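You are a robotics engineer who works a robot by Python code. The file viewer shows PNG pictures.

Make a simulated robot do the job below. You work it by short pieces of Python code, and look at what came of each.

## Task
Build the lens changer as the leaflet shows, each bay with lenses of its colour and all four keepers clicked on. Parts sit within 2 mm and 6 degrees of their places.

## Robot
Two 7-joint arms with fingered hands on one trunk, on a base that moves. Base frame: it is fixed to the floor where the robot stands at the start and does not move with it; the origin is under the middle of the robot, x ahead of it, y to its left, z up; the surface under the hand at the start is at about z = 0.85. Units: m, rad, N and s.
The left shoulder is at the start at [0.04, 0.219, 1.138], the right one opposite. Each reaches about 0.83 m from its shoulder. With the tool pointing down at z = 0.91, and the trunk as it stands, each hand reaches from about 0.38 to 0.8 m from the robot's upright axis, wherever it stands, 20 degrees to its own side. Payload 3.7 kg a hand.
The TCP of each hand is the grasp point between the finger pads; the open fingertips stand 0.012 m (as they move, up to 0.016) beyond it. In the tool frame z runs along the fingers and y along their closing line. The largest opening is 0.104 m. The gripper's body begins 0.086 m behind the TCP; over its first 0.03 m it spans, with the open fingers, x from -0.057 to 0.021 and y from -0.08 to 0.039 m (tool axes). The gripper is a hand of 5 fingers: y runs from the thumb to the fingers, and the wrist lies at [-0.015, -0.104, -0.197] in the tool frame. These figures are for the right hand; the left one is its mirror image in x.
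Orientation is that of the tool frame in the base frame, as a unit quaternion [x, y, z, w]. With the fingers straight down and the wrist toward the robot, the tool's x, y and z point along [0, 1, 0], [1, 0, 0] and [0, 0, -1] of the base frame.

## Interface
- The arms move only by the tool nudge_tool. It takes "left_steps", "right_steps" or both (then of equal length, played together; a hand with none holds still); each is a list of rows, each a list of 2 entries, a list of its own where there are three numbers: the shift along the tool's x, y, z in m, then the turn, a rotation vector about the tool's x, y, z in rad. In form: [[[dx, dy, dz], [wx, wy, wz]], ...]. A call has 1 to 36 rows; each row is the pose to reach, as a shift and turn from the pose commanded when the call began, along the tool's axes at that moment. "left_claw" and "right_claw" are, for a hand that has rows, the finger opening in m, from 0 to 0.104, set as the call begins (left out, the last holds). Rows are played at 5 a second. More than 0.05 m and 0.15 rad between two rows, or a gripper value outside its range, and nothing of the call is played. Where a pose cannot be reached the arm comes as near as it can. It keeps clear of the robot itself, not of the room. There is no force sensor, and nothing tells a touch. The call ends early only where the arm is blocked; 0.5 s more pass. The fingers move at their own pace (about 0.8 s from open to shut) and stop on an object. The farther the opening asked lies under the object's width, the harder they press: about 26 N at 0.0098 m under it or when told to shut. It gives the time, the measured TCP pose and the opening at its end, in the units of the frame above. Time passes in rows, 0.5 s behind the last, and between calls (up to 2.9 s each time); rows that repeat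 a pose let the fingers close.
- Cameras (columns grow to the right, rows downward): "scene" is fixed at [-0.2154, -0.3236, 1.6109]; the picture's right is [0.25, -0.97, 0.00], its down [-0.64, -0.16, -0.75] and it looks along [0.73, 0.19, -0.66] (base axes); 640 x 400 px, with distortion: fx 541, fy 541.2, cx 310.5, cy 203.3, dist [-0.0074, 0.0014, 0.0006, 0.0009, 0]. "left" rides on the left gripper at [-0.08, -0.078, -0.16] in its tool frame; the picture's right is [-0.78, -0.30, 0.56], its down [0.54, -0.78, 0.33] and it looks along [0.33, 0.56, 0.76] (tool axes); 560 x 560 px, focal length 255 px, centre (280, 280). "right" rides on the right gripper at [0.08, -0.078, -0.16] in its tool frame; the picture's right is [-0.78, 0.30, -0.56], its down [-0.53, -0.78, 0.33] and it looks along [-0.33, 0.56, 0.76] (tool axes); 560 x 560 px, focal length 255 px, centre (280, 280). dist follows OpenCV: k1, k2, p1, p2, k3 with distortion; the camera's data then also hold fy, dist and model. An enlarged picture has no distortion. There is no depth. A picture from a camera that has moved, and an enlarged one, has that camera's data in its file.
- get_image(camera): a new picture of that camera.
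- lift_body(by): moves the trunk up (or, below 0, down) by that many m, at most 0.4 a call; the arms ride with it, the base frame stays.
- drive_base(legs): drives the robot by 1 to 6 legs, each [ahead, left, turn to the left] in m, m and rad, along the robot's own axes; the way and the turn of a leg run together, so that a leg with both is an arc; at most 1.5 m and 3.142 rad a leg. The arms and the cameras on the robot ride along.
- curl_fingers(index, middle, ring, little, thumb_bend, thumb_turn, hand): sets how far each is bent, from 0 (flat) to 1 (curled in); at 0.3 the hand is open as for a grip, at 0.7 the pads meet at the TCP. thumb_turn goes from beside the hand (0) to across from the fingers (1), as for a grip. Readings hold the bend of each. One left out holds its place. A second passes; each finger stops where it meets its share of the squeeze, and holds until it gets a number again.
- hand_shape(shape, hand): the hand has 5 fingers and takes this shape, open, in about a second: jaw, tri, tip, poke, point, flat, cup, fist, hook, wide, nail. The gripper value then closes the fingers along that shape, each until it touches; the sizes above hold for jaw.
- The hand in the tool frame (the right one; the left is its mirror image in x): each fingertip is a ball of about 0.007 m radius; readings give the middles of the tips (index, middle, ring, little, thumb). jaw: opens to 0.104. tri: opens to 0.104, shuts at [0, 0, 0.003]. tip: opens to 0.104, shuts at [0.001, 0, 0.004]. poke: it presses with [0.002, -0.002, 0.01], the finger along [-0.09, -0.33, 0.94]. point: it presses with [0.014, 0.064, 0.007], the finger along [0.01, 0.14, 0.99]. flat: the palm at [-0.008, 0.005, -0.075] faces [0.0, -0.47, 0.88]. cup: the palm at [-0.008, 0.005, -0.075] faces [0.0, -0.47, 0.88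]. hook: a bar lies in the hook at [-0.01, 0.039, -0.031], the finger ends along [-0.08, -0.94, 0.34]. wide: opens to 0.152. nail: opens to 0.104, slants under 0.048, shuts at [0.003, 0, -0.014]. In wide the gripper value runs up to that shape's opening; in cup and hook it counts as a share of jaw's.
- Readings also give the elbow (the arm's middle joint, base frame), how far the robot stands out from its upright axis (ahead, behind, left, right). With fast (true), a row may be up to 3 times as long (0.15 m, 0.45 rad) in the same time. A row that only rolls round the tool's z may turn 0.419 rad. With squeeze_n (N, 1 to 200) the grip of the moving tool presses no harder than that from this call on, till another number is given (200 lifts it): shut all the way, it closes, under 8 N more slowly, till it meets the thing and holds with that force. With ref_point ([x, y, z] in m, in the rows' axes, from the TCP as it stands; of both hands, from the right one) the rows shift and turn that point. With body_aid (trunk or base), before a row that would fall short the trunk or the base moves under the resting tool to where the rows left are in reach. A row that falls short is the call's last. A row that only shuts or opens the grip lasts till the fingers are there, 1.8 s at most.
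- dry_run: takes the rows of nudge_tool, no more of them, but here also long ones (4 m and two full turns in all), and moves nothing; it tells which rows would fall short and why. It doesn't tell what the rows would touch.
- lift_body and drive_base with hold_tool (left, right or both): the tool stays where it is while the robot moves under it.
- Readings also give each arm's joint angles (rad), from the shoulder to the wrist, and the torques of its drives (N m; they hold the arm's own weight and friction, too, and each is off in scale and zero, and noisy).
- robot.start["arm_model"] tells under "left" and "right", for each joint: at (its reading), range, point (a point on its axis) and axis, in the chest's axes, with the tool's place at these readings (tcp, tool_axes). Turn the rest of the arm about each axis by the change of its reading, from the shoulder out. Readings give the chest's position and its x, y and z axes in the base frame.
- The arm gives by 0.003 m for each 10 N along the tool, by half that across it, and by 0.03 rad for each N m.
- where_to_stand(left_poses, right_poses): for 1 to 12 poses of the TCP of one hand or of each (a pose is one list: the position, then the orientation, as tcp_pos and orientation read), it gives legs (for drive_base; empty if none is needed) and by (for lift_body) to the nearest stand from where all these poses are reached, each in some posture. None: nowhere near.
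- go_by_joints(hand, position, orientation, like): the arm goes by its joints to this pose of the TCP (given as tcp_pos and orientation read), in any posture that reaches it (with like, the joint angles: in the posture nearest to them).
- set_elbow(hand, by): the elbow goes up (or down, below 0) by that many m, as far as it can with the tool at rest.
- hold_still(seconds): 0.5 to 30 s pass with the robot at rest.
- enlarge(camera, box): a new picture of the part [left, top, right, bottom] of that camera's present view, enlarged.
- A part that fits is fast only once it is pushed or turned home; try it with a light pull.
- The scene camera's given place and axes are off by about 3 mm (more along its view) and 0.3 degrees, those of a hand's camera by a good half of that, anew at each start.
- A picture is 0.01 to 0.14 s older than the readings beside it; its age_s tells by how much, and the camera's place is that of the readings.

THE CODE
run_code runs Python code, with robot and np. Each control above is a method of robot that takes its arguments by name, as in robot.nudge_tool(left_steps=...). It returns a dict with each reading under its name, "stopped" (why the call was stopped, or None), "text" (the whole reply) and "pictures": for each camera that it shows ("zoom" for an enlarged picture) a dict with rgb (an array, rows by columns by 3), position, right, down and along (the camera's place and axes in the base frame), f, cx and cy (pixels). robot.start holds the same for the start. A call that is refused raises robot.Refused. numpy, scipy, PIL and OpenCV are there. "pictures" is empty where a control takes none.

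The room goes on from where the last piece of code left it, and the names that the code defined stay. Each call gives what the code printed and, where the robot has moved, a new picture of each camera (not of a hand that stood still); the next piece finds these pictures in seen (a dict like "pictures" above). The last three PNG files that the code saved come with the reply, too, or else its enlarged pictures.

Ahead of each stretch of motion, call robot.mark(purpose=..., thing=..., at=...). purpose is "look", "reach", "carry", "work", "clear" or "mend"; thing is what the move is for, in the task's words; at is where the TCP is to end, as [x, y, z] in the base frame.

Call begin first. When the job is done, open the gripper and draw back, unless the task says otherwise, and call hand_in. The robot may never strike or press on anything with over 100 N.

Request:
begin()

```text
The code runs in /workdir/runs/start0.
t: 0.0
left_tcp_pos: [0.4512, -0.0003, 1.1105]
left_orientation: [0.706, 0.708, -0.001, -0.001]
left_finger_gap: 0.1038
left_shape: jaw
left_bend: [0.3, 0.3, 0.3, 0.3, 0.3, 0.97]
left_fingertips: [[-0.0069, 0.058, 0.0038], [0.0109, 0.059, 0.004], [0.0286, 0.0599, 0.0003], [0.043, 0.0567, -0.0189], [0.0002, -0.0594, 0.0023]]
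left_joint angles: [1.878, 0.319, -1.342, 1.831, 1.286, -1.761, 1.449]
left_joint torques: [17.77, 0.58, 9.23, -0.9, -0.57, 0.1, -0.05]
left_elbow: [0.3323, 0.3, 1.2364]
right_tcp_pos: [0.4033, -0.3269, 1.0774]
right_orientation: [0.707, 0.708, 0.0, 0.0]
right_finger_gap: 0.1037
right_shape: jaw
right_bend: [0.3, 0.3, 0.3, 0.3, 0.3, 0.97]
right_fingertips: [[0.0056, 0.0582, 0.0028], [-0.0114, 0.059, 0.0046], [-0.0285, 0.0587, 0.0008], [-0.0431, 0.0565, -0.0199], [0.0, -0.0592, 0.002]]
right_joint angles: [1.114, 1.288, -0.497, 2.189, -1.787, 1.703, -2.407]
right_joint torques: [11.78, 2.92, 7.41, -1.17, -0.82, -0.71, -0.13]
right_elbow: [0.1339, -0.52, 1.1104]
trunk travel left (down, up): [-0.375, 0.096]
robot x, y, heading: [-0.0018, -0.0005, -0.002]
stands out: [0.527, 0.36, 0.36, 0.598]
chest position: [0.0028, -0.0018, 1.1365]
chest axes: [[1.0, 0.0, -0.0016], [0.0, 1.0, 0.0016], [0.0016, -0.0016, 1.0]]
at 0 s; pictures: scene, right, left
```

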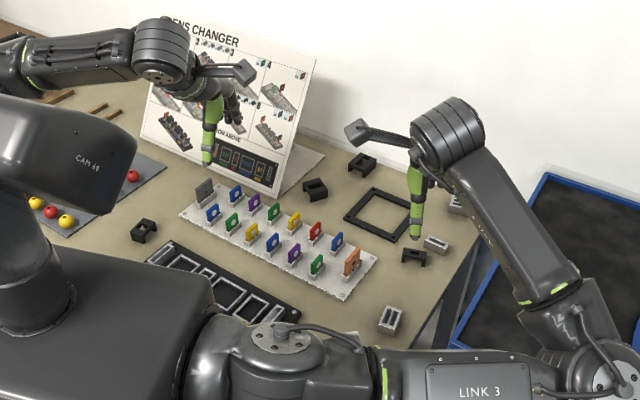

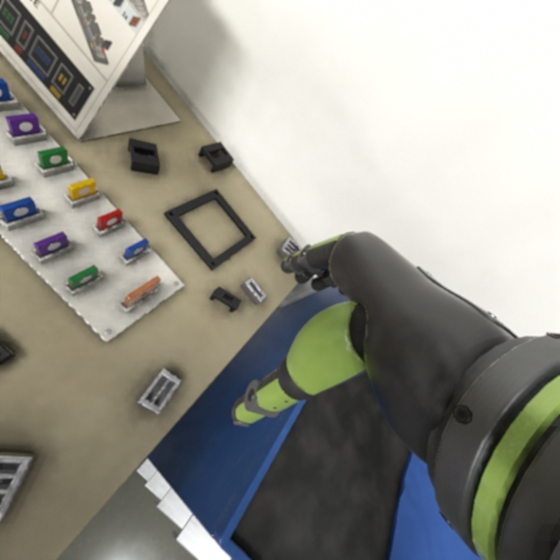

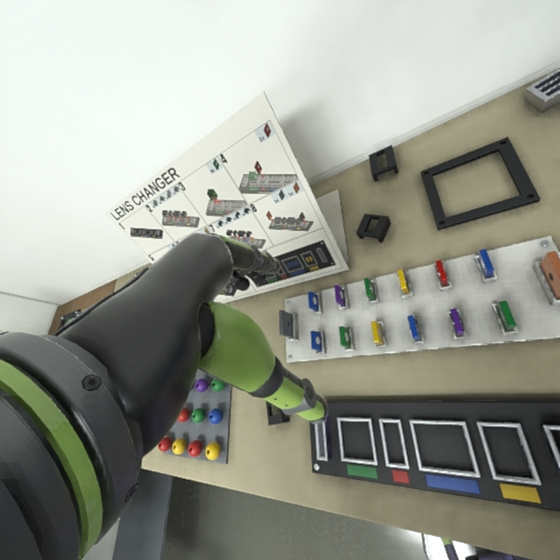

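```python
import numpy as np, cv2
from PIL import Image
print(robot.start.keys())
for k,v in robot.start['pictures'].items():
    print(k,{a:b for a,b in v.items() if a!='rgb'})
r=robot.enlarge(camera='left',box=[100,80,360,340])
r2=robot.enlarge(camera='scene',box=[130,10,330,210])
print(r['text'])
print({a:b for a,b in r['pictures']['zoom'].items() if a!='rgb'}, r['pictures']['zoom']['rgb'].shape)
```

```text
dict_keys(['stopped', 'text', 't', 'left_tcp_pos', 'left_orientation', 'left_finger_gap', 'left_shape', 'left_bend', 'left_fingertips', 'left_joint angles', 'left_joint torques', 'left_elbow', 'right_tcp_pos', 'right_orientation', 'right_finger_gap', 'right_shape', 'right_bend', 'right_fingertips', 'right_joint angles', 'right_joint torques', 'right_elbow', 'trunk travel left (down, up)', 'robot x, y, heading', 'stands out', 'chest position', 'chest axes', 'pictures', 'arm_model'])
scene {'position': array([-0.2154, -0.3236,  1.6109]), 'right': array([ 0.2489, -0.9685,  0.    ]), 'down': array([-0.6409, -0.1647, -0.7498]), 'along': array([ 0.7262,  0.1866, -0.6617]), 'f': 541.0, 'cx': 310.5, 'cy': 203.3, 'fy': 541.2, 'dist': array([-0.0074,  0.0014,  0.0006,  0.0009,  0.    ]), 'model': 'radial', 'age_s': 0.08}
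right {'position': array([ 0.3248, -0.2483,  1.2362]), 'right': array([ 0.2956, -0.7764,  0.5566]), 'down': array([-0.7772, -0.5342, -0.3324]), 'along': array([ 0.5555, -0.3345, -0.7614]), 'f': 255.3, 'cx': 280.0, 'cy': 280.0, 'age_s': 0.074}
left {'position': array([ 0.3744, -0.0796,  1.2705]), 'right': array([-0.2955, -0.7768, -0.5561]), 'down': array([-0.7783,  0.5333, -0.3313]), 'along': array([ 0.5539,  0.3349, -0.7622]), 'f': 255.3, 'cx': 280.0, 'cy': 280.0, 'age_s': 0.065}
2.15 times; it has an f, cx and cy of its own
{'position': array([ 0.3744, -0.0796,  1.2705]), 'right': array([-0.2955, -0.7768, -0.5561]), 'down': array([-0.7783,  0.5333, -0.3313]), 'along': array([ 0.5539,  0.3349, -0.7622]), 'f': 549.9, 'cx': 387.7, 'cy': 430.8, 'age_s': 0.065} (560, 560, 3)
at 0 s; pictures: 002_zoom.png, 003_zoom.png
```

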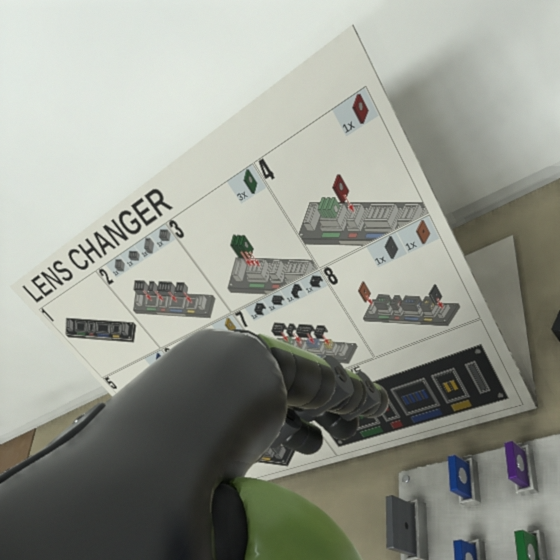

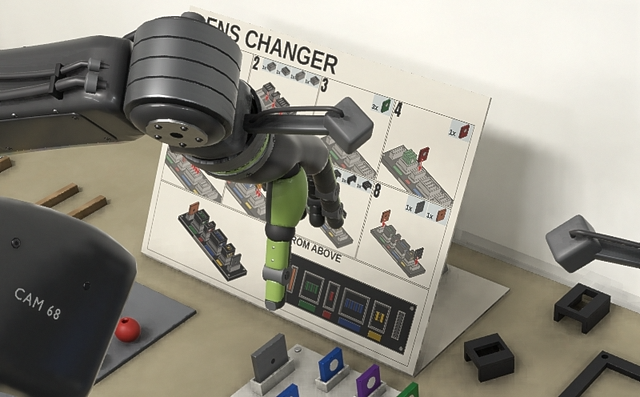

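```python
Z={}
def zoom(cam,box,name=None):
    r=robot.enlarge(camera=cam,box=box)
    p=r['pictures']['zoom']
    if name: Z[name]=p
    return p
a=zoom('scene',[170,160,390,310],'s_tray')
b=zoom('scene',[300,130,480,270],'s_right')
c=zoom('scene',[120,205,320,335],'s_base')
```

```text
at 0 s; pictures: 004_zoom.png, 005_zoom.png, 006_zoom.png
```

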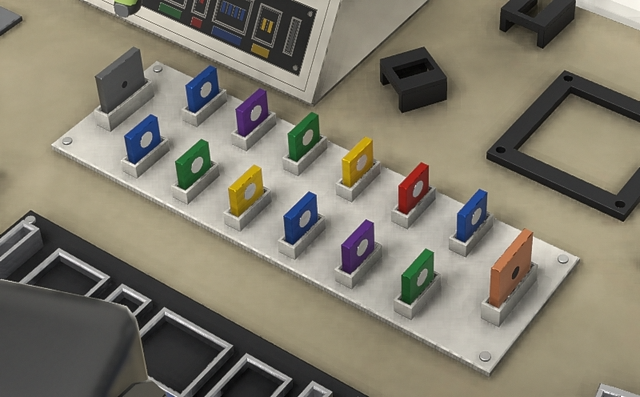

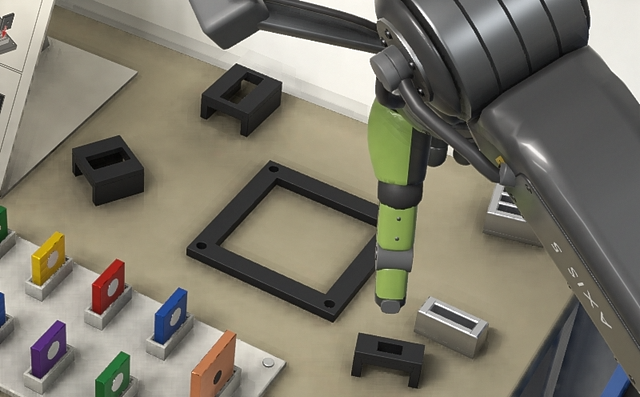

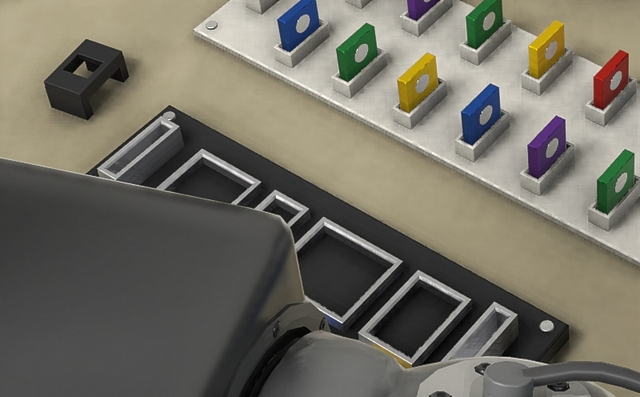

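```python
a=zoom('left',[270,220,560,510],'l_a')
b=zoom('left',[340,50,560,270],'l_b')
c=zoom('right',[100,120,330,350],'r_a')
```

```text
at 0 s; pictures: 007_zoom.png, 008_zoom.png, 009_zoom.png
```

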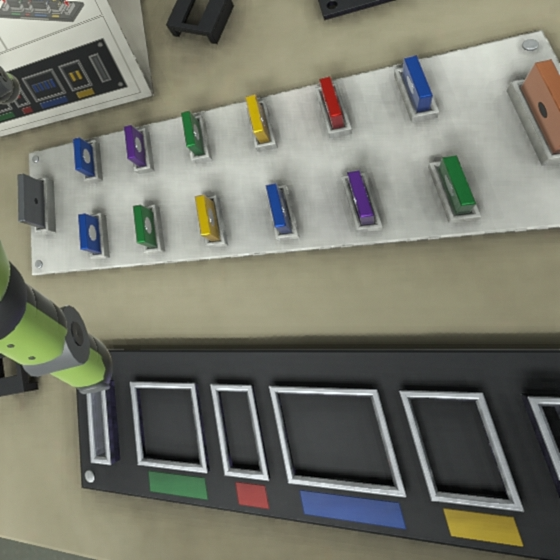

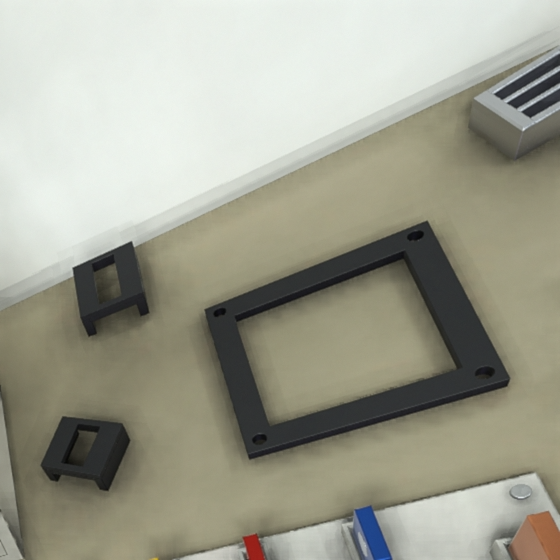

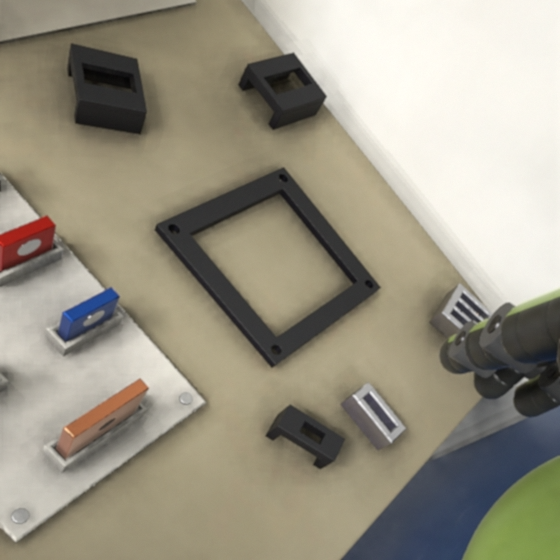

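```python
a=zoom('left',[120,165,215,260],'l_leaf1')
b=zoom('left',[200,110,310,220],'l_leaf2')
c=zoom('left',[205,175,320,290],'l_leaf3')
```

```text
at 0 s; pictures: 010_zoom.png, 011_zoom.png, 012_zoom.png
```

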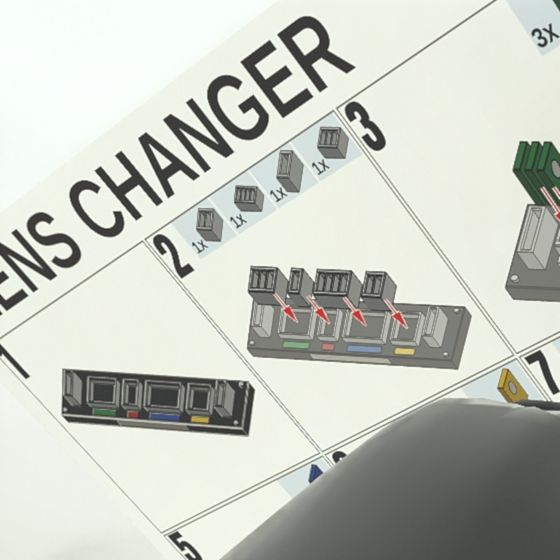

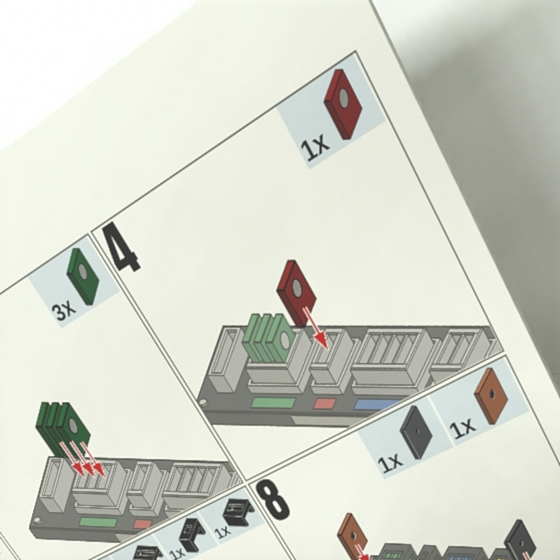

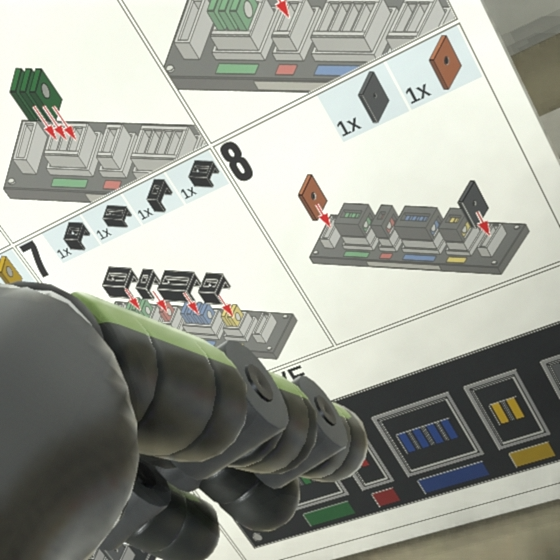

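```python
a=zoom('scene',[195,125,305,195],'s_leaf1')
b=zoom('scene',[135,85,245,155],'s_leaf2')
c=zoom('right',[0,330,230,560],'r_b')
```

```text
at 0 s; pictures: 013_zoom.png, 014_zoom.png, 015_zoom.png
```

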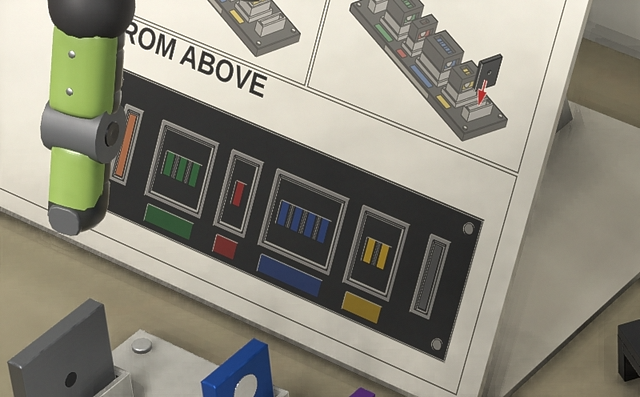

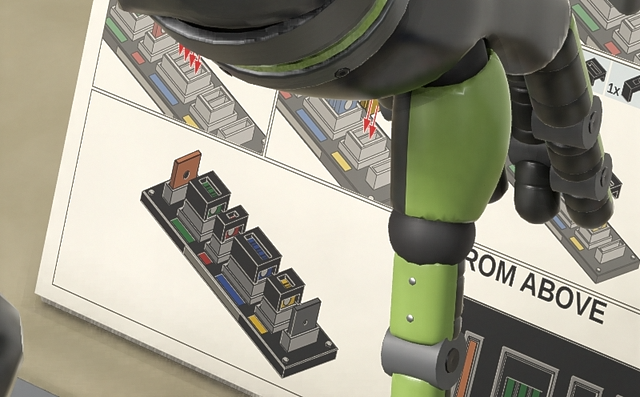

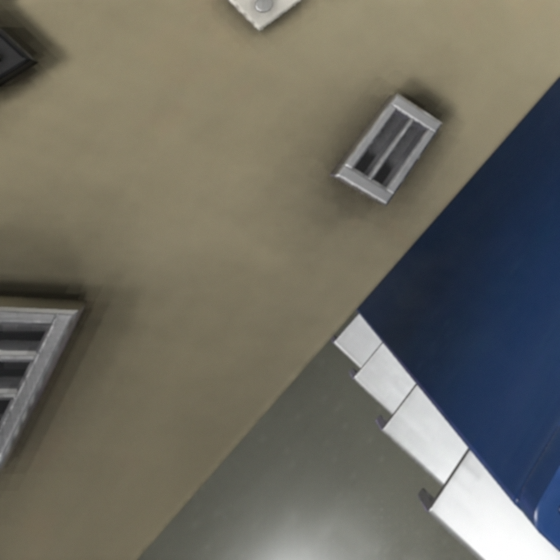

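```python
import time, os, pickle
from scipy.spatial.transform import Rotation as Rot
from scipy.optimize import least_squares
np.set_printoptions(precision=4,suppress=True,linewidth=150)
def camR(p):
    M=np.array([p['right'],p['down'],p['along']],float)
    U,S,Vt=np.linalg.svd(M); return U@Vt
def proj(p,X):
    X=np.asarray(X,float)
    c=(X-p['position'])@camR(p).T
    x=c[...,0]/c[...,2]; y=c[...,1]/c[...,2]
    if p.get('dist') is not None:
        k1,k2,p1,p2,k3=p['dist']; r2=x*x+y*y
        s=1+k1*r2+k2*r2*r2+k3*r2**3
        x,y=x*s+2*p1*x*y+p2*(r2+2*x*x), y*s+p1*(r2+2*y*y)+2*p2*x*y
    return np.stack([p['f']*x+p['cx'],p.get('fy',p['f'])*y+p['cy']],-1)
def ray(p,uv):
    uv=np.asarray(uv,float)
    x=(uv[...,0]-p['cx'])/p['f']; y=(uv[...,1]-p['cy'])/p.get('fy',p['f'])
    if p.get('dist') is not None:
        k1,k2,p1,p2,k3=p['dist']; x0,y0=x.copy(),y.copy()
        for i in range(5):
            r2=x*x+y*y; s=1+k1*r2+k2*r2*r2+k3*r2**3
            x,y=(x0-(2*p1*x*y+p2*(r2+2*x*x)))/s,(y0-(p1*(r2+2*y*y)+2*p2*x*y))/s
    d=np.stack([x,y,np.ones_like(x)],-1)@camR(p)
    return d/np.linalg.norm(d,axis=-1,keepdims=True)
def onz(p,uv,z):
    d=ray(p,uv); t=(z-p['position'][2])/d[...,2]
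    return p['position']+d*t[...,None]
def tri(obs):
    A=np.zeros((3,3));b=np.zeros(3)
    for p,uv in obs:
        d=ray(p,uv);M=np.eye(3)-np.outer(d,d);A+=M;b+=M@p['position']
    X=np.linalg.solve(A,b)
    return X,[np.round(proj(p,X)-np.array(uv),1) for p,uv in obs]
def ortho(p,z,xr,yr,res=0.001,grid=None):
    xs=np.arange(xr[1],xr[0],-res); ys=np.arange(yr[1],yr[0],-res)
    X,Y=np.meshgrid(xs,ys,indexing='ij')
    P=np.stack([X,Y,np.full_like(X,z)],-1)
    uv=proj(p,P).astype(np.float32)
    dep=(P-p['position'])@p['along']
    uv[dep<0.01]=-100
    im=cv2.remap(p['rgb'],uv[...,0]-0.5,uv[...,1]-0.5,cv2.INTER_CUBIC)
    if grid:
        im=im.copy()
        for gx in np.arange(np.ceil(xr[0]/grid),xr[1]/grid+1e-6)*grid:
            r=int(round((xr[1]-gx)/res)); cv2.line(im,(0,r),(12,r),(255,0,0),1); cv2.putText(im,'%.3f'%gx,(14,r+4),0,0.35,(255,0,0),1)
        for gy in np.arange(np.ceil(yr[0]/grid),yr[1]/grid+1e-6)*grid:
            c=int(round((yr[1]-gy)/res)); cv2.line(im,(c,0),(c,12),(255,0,0),1); cv2.putText(im,'%.3f'%gy,(c-18,24),0,0.35,(255,0,0),1)
    return im
def save(im,name): Image.fromarray(np.ascontiguousarray(im)).save(name)
S0=robot.start['pictures']
for k in S0: save(ortho(S0[k],0.85,(0.15,0.8),(-0.5,0.35),0.001,0.05),f'o_{k}.png')
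print(robot.start['arm_model'])
```

```text
{'left': {'at': [1.87867, 0.31957, -1.34163, 1.83033, 1.28648, -1.76156, 1.4481], 'range': [[-1.15192, 2.96706], [-0.40143, 2.56563], [-2.56563, 2.56563], [0.03491, 2.51327], [-2.86234, 2.86234], [-2.00713, 2.00713], [-3.00197, 3.00197]], 'point': [[0.0382, 0.1524, 0.0004], [0.0382, 0.2209, 0.0003], [0.1242, 0.2509, 0.0278], [0.3295, 0.3022, 0.0981], [0.3465, 0.2123, 0.1265], [0.343, 0.0184, 0.1716], [0.3762, 0.0183, 0.1277]], 'axis': [[0.0, -1.0, 0.0016], [-0.3046, 0.0015, 0.9525], [-0.9043, -0.3145, -0.2887], [0.3646, -0.2171, -0.9055], [0.0173, 0.9739, -0.2265], [-0.7914, -0.1251, -0.5983], [-0.6032, 0.0015, 0.7976]], 'slides': [False, False, False, False, False, False, False], 'tcp': [0.4478, 0.003, -0.0254], 'tool_axes': [[-0.0013, 1.0, -0.0029], [1.0, 0.0013, 0.0018], [0.0018, -0.0029, -1.0]]}, 'right': {'at': [1.113, 1.28893, -0.49812, 2.18899, -1.78669, 1.70362, -2.40646], 'range': [[-1.15192, 2.96706], [-0.40143, 2.56563], [-2.56563, 2.56563], [0.03491, 2.51327], [-2.86234, 2.86234], [-2.00713, 2.00713], [-3.00197, 3.00197]], 'point': [[0.0382, -0.1488, 0.0009], [0.0382, -0.2174, 0.001], [0.0619, -0.3088, -0.0105], [0.1334, -0.5194, -0.0257], [0.1942, -0.4711, 0.0305], [0.295, -0.3385, 0.1395], [0.3282, -0.3387, 0.0957]], 'axis': [[0.0, -1.0, 0.0016], [-0.4406, -0.0014, -0.8977], [0.2497, -0.9607, -0.1211], [-0.5469, -0.2431, 0.8011], [0.5064, 0.6659, 0.5478], [-0.5339, 0.741, -0.4072], [0.6041, -0.0026, -0.7969]], 'slides': [False, False, False, False, False, False, False], 'tcp': [0.4, -0.3242, -0.0574], 'tool_axes': [[0.0008, 1.0, -0.0027], [1.0, -0.0008, 0.0029], [0.0029, -0.0027, -1.0]]}}
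at 0 s; pictures: o_scene.png, o_right.png, o_left.png
```

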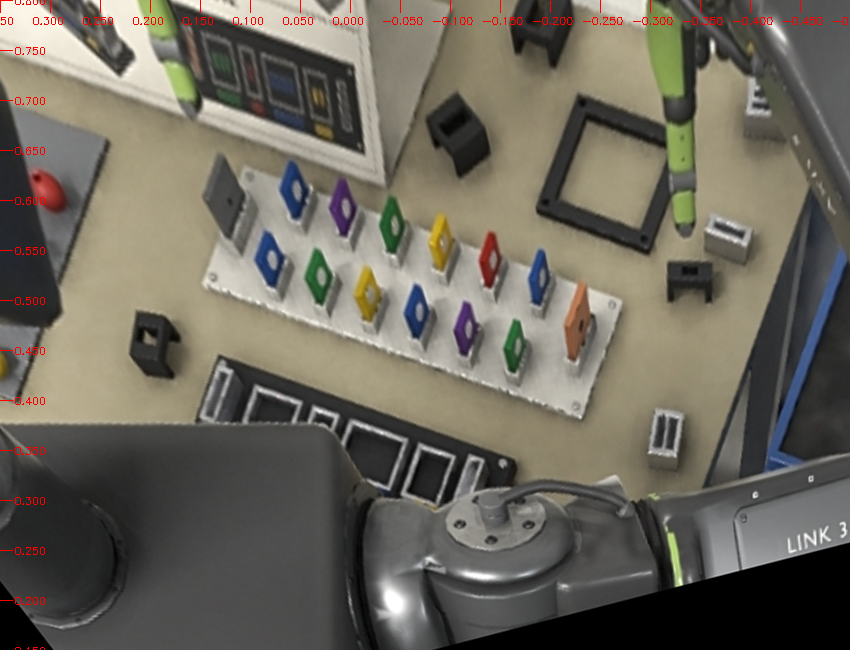

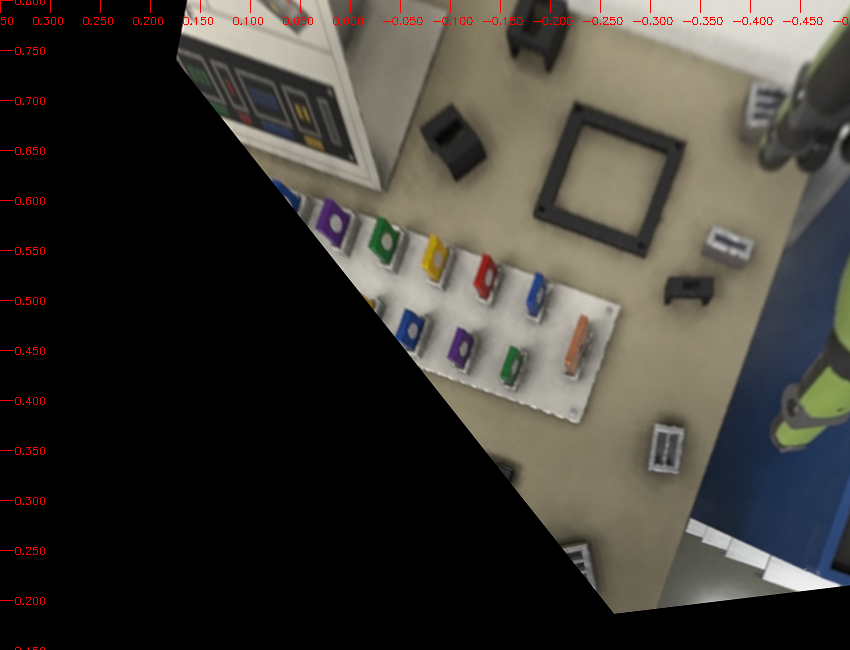

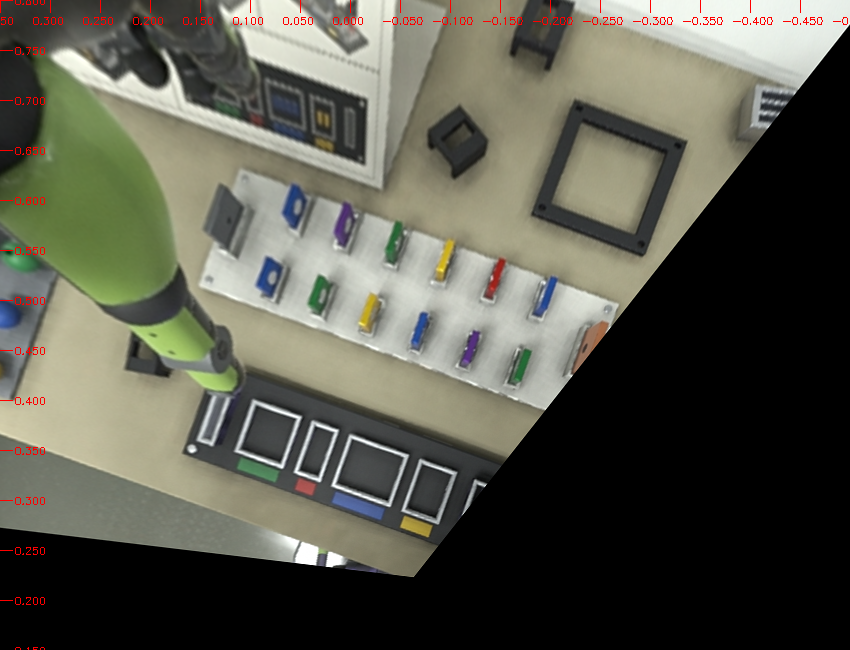

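```python
def hires(cam,box,k=5):
    # mosaic of enlarged tiles, k times
    W,H=(640,400) if cam=='scene' else (560,560)
    tw,th=W//k,H//k
    l,t,r,b=[int(v) for v in box]
    nx=int(np.ceil((r-l)/tw)); ny=int(np.ceil((b-t)/th))
    l=max(0,min(l,W-nx*tw)); t=max(0,min(t,H-ny*th))
    out=np.zeros((ny*H,nx*W,3),np.uint8); P=None
    for j in range(ny):
        for i in range(nx):
            p=robot.enlarge(camera=cam,box=[l+i*tw,t+j*th,l+(i+1)*tw,t+(j+1)*th])['pictures']['zoom']
            if P is None: P={a:b for a,b in p.items() if a!='rgb'}
            else:
                e=(P['cx']-i*W-p['cx'],P['cy']-j*H-p['cy'])
                if max(abs(e[0]),abs(e[1]))>0.2: print('tile mismatch',i,j,e)
            out[j*H:(j+1)*H,i*W:(i+1)*W]=p['rgb']
    P['rgb']=out; P['cam']=cam
    return P
t0=time.time()
H0={}
H0['scene']=hires('scene',[110,130,494,370])
print(time.time()-t0,{a:b for a,b in H0['scene'].items() if a!='rgb'})
H0['left']=hires('left',[224,0,560,560])
H0['right']=hires('right',[0,0,336,560])
print(time.time()-t0)
pickle.dump(H0,open('H0.pkl','wb'))
for k in H0: print({a:b for a,b in H0[k].items() if a!='rgb'},H0[k]['rgb'].shape)
save(H0['scene']['rgb'],'a.png')
```

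```text
Traceback (most recent call last):
  File "code7", line 22, in <module>
    H0['scene']=hires('scene',[110,130,494,370])
                ~~~~~^^^^^^^^^^^^^^^^^^^^^^^^^^^
  File "code7", line 17, in hires
    out[j*H:(j+1)*H,i*W:(i+1)*W]=p['rgb']
    ~~~^^^^^^^^^^^^^^^^^^^^^^^^^
ValueError: could not broadcast input array from shape (397,640,3) into shape (400,640,3)
at 0 s; pictures: 016_zoom.png
```

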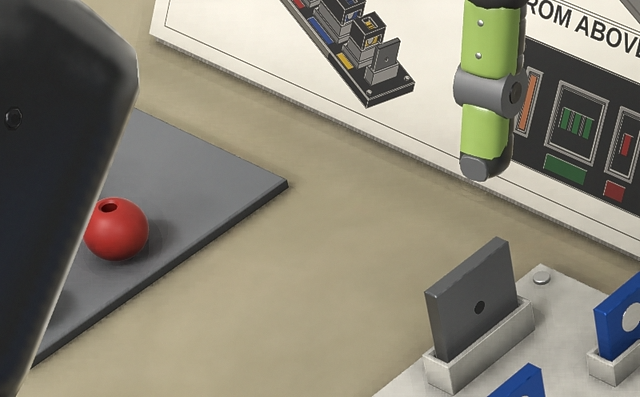

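```python
def hires(cam,box,k=6):
    W,H=(640,400) if cam=='scene' else (560,560)
    f0,cx0,cy0=(541.0,310.5,203.3) if cam=='scene' else (255.3,280.,280.)
    tw,th=int(W/k),int(H/k)
    l,t,r,b=[int(round(v)) for v in box]
    l=max(l,0);t=max(t,0);r=min(r,W);b=min(b,H)
    nx=max(1,int(np.ceil((r-l-4)/(tw-4)))); ny=max(1,int(np.ceil((b-t-4)/(th-4))))
    xs=np.linspace(l,max(l,r-tw),nx).round().astype(int); ys=np.linspace(t,max(t,b-th),ny).round().astype(int)
    F=f0*k; CX=(cx0-l)*k; CY=(cy0-t)*k
    ow,oh=(r-l)*k,(b-t)*k
    acc=np.zeros((oh,ow,3),np.float32); wt=np.zeros((oh,ow),np.float32); P=None
    for y in ys:
        for x in xs:
            x=int(min(x,W-tw));y=int(min(y,H-th))
            p=robot.enlarge(camera=cam,box=[x,y,x+tw,y+th])['pictures']['zoom']
            if P is None: P={a:b for a,b in p.items() if a!='rgb'}
            s=F/p['f']
            # continuous coords (pixel centre = i+0.5)
            M=np.array([[s,0,CX-s*p['cx']+0.5*s-0.5],[0,s,CY-s*p['cy']+0.5*s-0.5]])
            h,w=p['rgb'].shape[:2]
            wy=np.minimum(np.arange(h)+1,h-np.arange(h)).clip(0,12)[:,None]; wx=np.minimum(np.arange(w)+1,w-np.arange(w)).clip(0,12)[None,:]
            ww=cv2.warpAffine((wy*wx).astype(np.float32),M,(ow,oh),flags=cv2.INTER_LINEAR)
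            acc+=cv2.warpAffine(p['rgb'],M,(ow,oh),flags=cv2.INTER_CUBIC,borderMode=cv2.BORDER_REPLICATE)*ww[...,None]; wt+=ww
    P.update(rgb=(acc/np.maximum(wt,1e-6)[...,None]).round().clip(0,255).astype(np.uint8),f=F,cx=CX,cy=CY,cam=cam)
    P.pop('fy',None);P.pop('dist',None)
    return P
p=robot.enlarge(camera='scene',box=[110,130,216,196])['pictures']['zoom'];print({a:b for a,b in p.items() if a!='rgb'},p['rgb'].shape)
p=robot.enlarge(camera='left',box=[280,280,373,373])['pictures']['zoom'];print({a:b for a,b in p.items() if a!='rgb'},p['rgb'].shape)
t0=time.time()
H0={}
H0['scene']=hires('scene',[120,140,480,345])
print(time.time()-t0)
H0['left']=hires('left',[255,50,560,520])
H0['right']=hires('right',[0,70,320,520])
print(time.time()-t0)
pickle.dump(H0,open('H0.pkl','wb'))
for k in H0: print({a:b for a,b in H0[k].items() if a!='rgb'},H0[k]['rgb'].shape)
save(H0['scene']['rgb'],'a.png')
```

```text
{'position': array([-0.2154, -0.3236,  1.6109]), 'right': array([ 0.2489, -0.9685,  0.    ]), 'down': array([-0.6409, -0.1647, -0.7498]), 'along': array([ 0.7262,  0.1866, -0.6617]), 'f': 3247.1, 'cx': 1206.9, 'cy': 440.7, 'age_s': 0.08} (397, 640, 3)
{'position': array([ 0.3744, -0.0796,  1.2705]), 'right': array([-0.2955, -0.7768, -0.5561]), 'down': array([-0.7783,  0.5333, -0.3313]), 'along': array([ 0.5539,  0.3349, -0.7622]), 'f': 1537.3, 'cx': 0.0, 'cy': 0.0, 'age_s': 0.065} (560, 560, 3)
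124.40867304801941
219.5954887866974
{'position': array([-0.2154, -0.3236,  1.6109]), 'right': array([ 0.2489, -0.9685,  0.    ]), 'down': array([-0.6409, -0.1647, -0.7498]), 'along': array([ 0.7262,  0.1866, -0.6617]), 'f': 3246.0, 'cx': 1143.0, 'cy': 379.80000000000007, 'age_s': 0.08, 'cam': 'scene'} (1230, 2160, 3)
{'position': array([ 0.3744, -0.0796,  1.2705]), 'right': array([-0.2955, -0.7768, -0.5561]), 'down': array([-0.7783,  0.5333, -0.3313]), 'along': array([ 0.5539,  0.3349, -0.7622]), 'f': 1531.8000000000002, 'cx': 150.0, 'cy': 1380.0, 'age_s': 0.065, 'cam': 'left'} (2820, 1830, 3)
{'position': array([ 0.3248, -0.2483,  1.2362]), 'right': array([ 0.2956, -0.7764,  0.5566]), 'down': array([-0.7772, -0.5342, -0.3324]), 'along': array([ 0.5555, -0.3345, -0.7614]), 'f': 1531.8000000000002, 'cx': 1680.0, 'cy': 1260.0, 'age_s': 0.074, 'cam': 'right'} (2700, 1920, 3)
at 0 s; pictures: none, as the robot has not moved
```

```python
def crop(p,box,scale=1.0):
    l,t,r,b=[int(round(v)) for v in box]
    q={a:c for a,c in p.items() if a!='rgb'}
    M=np.array([[scale,0,-l*scale+0.5*scale-0.5],[0,scale,-t*scale+0.5*scale-0.5]])
    q['rgb']=cv2.warpAffine(p['rgb'],M,(int((r-l)*scale),int((b-t)*scale)),flags=cv2.INTER_CUBIC if scale>=1 else cv2.INTER_AREA)
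    q['f']=p['f']*scale; q['cx']=(p['cx']-l)*scale; q['cy']=(p['cy']-t)*scale
    if 'fy' in q: q['fy']=p['fy']*scale
    return q
def around(p,X,half,size=700):
    X=np.asarray(X,float); uv=proj(p,X); d=(X-p['position'])@p['along']; h=half*p['f']/d
    return crop(p,[uv[0]-h,uv[1]-h,uv[0]+h,uv[1]+h],size/(2*h))
def gam(im,g=0.6): return (255*(im/255.)**g).astype(np.uint8)
save(crop(H0['left'],[200,1950,1830,2800],0.75)['rgb'],'a.png')
save(crop(H0['scene'],[0,480,1200,1200],1)['rgb'],'b.png')
save(crop(H0['scene'],[300,150,1600,1000],1)['rgb'],'c.png')
```

```text
at 0 s; pictures: a.png, b.png, c.png
```

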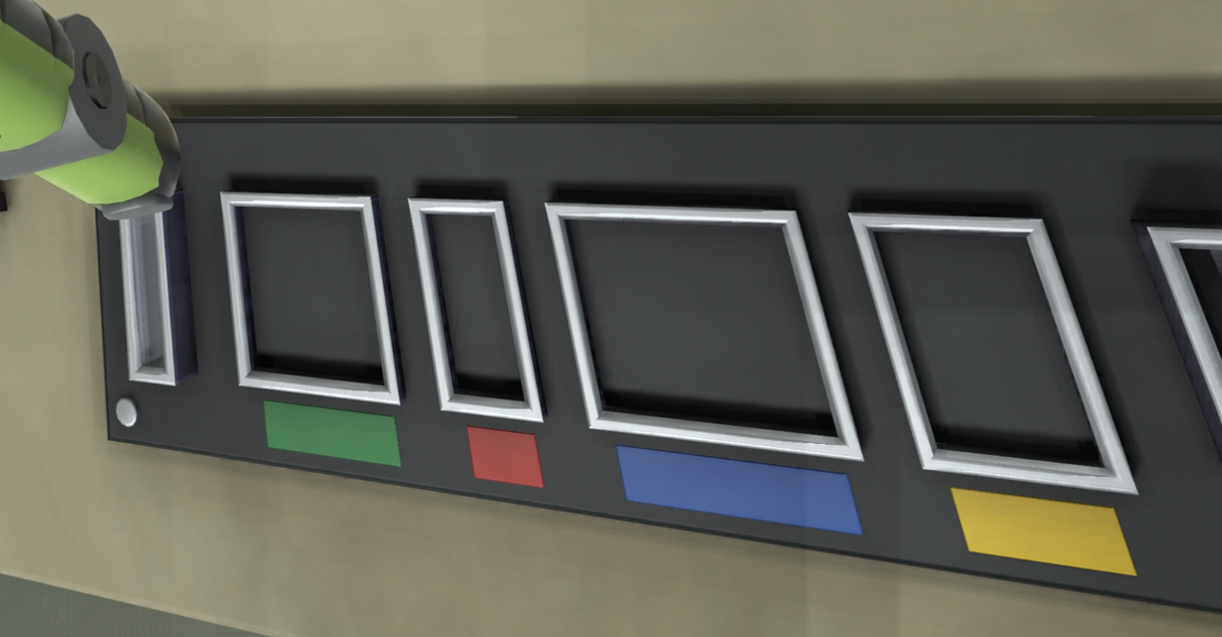

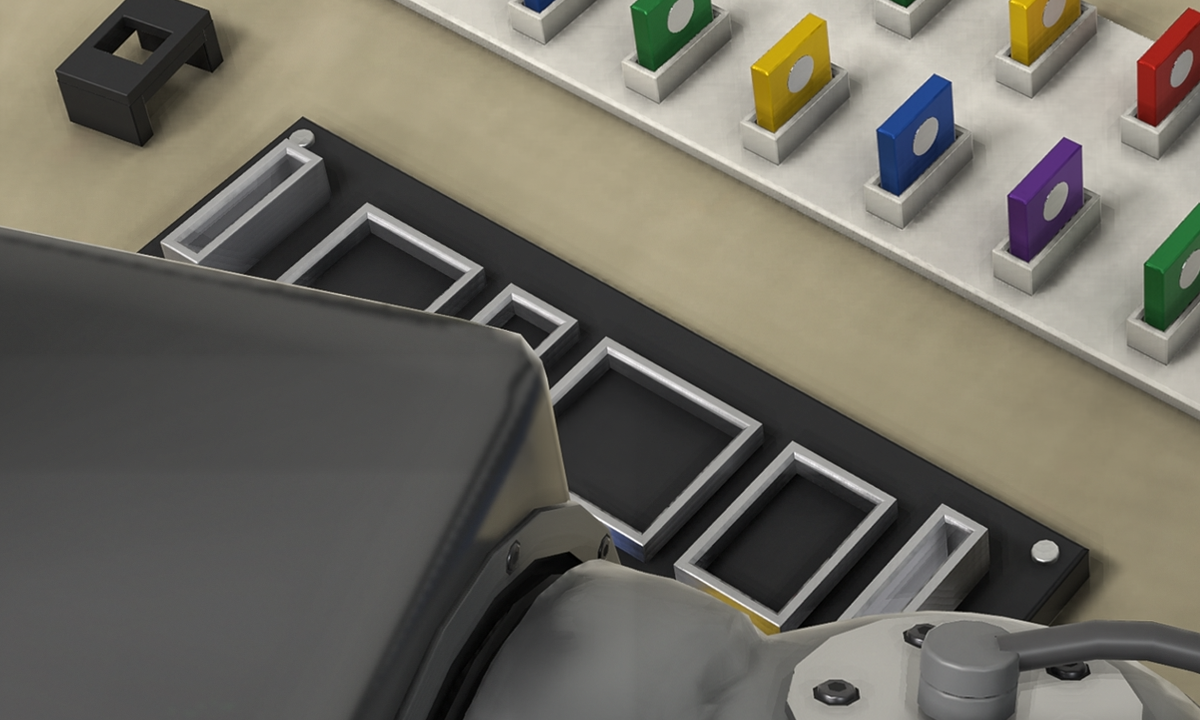

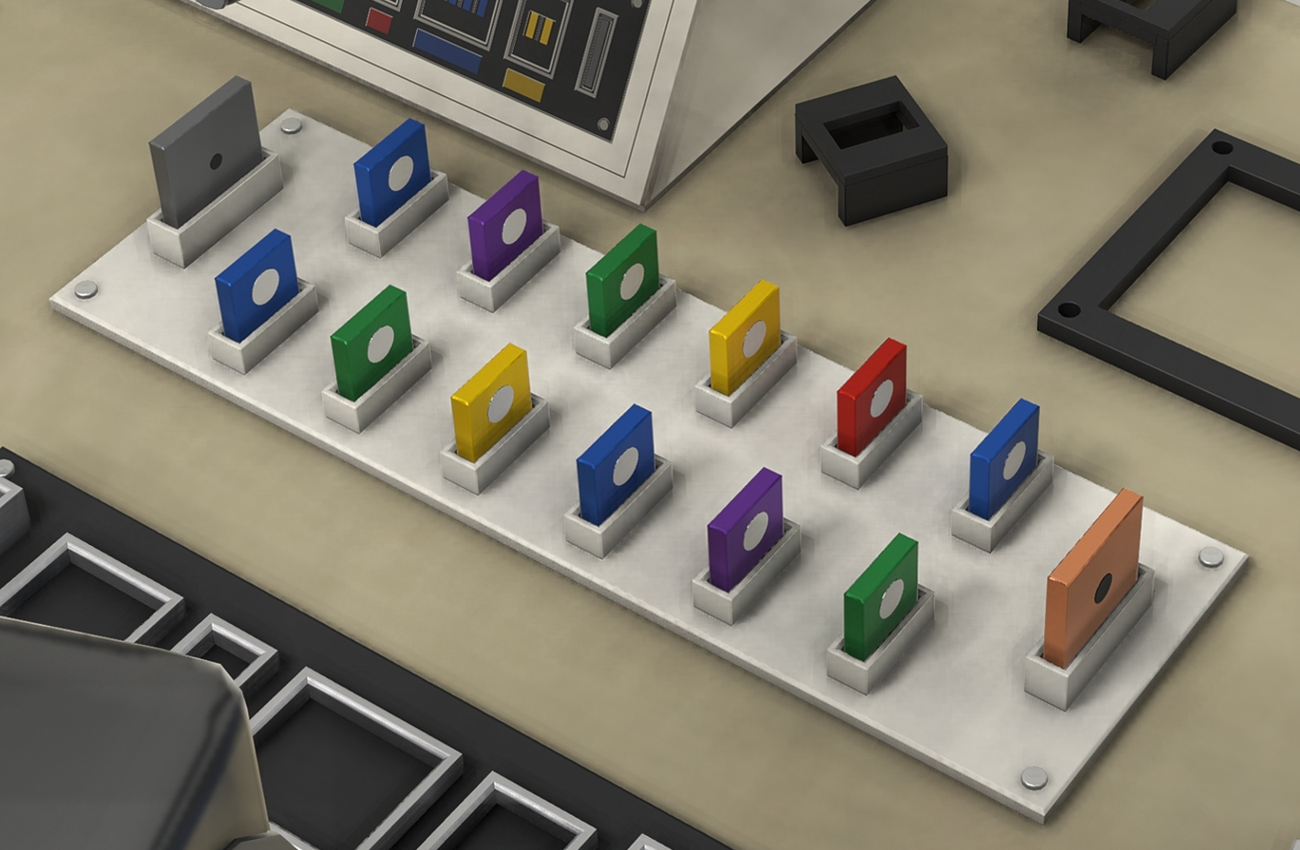

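```python
save(crop(H0['left'],[100,1050,1830,1950],0.75)['rgb'],'a.png')
save(crop(H0['right'],[0,150,1200,1700],0.75)['rgb'],'b.png')
save(gam(crop(H0['scene'],[1000,0,2160,1200],1)['rgb']),'c.png')
```

```text
at 0 s; pictures: a.png, b.png, c.png
```

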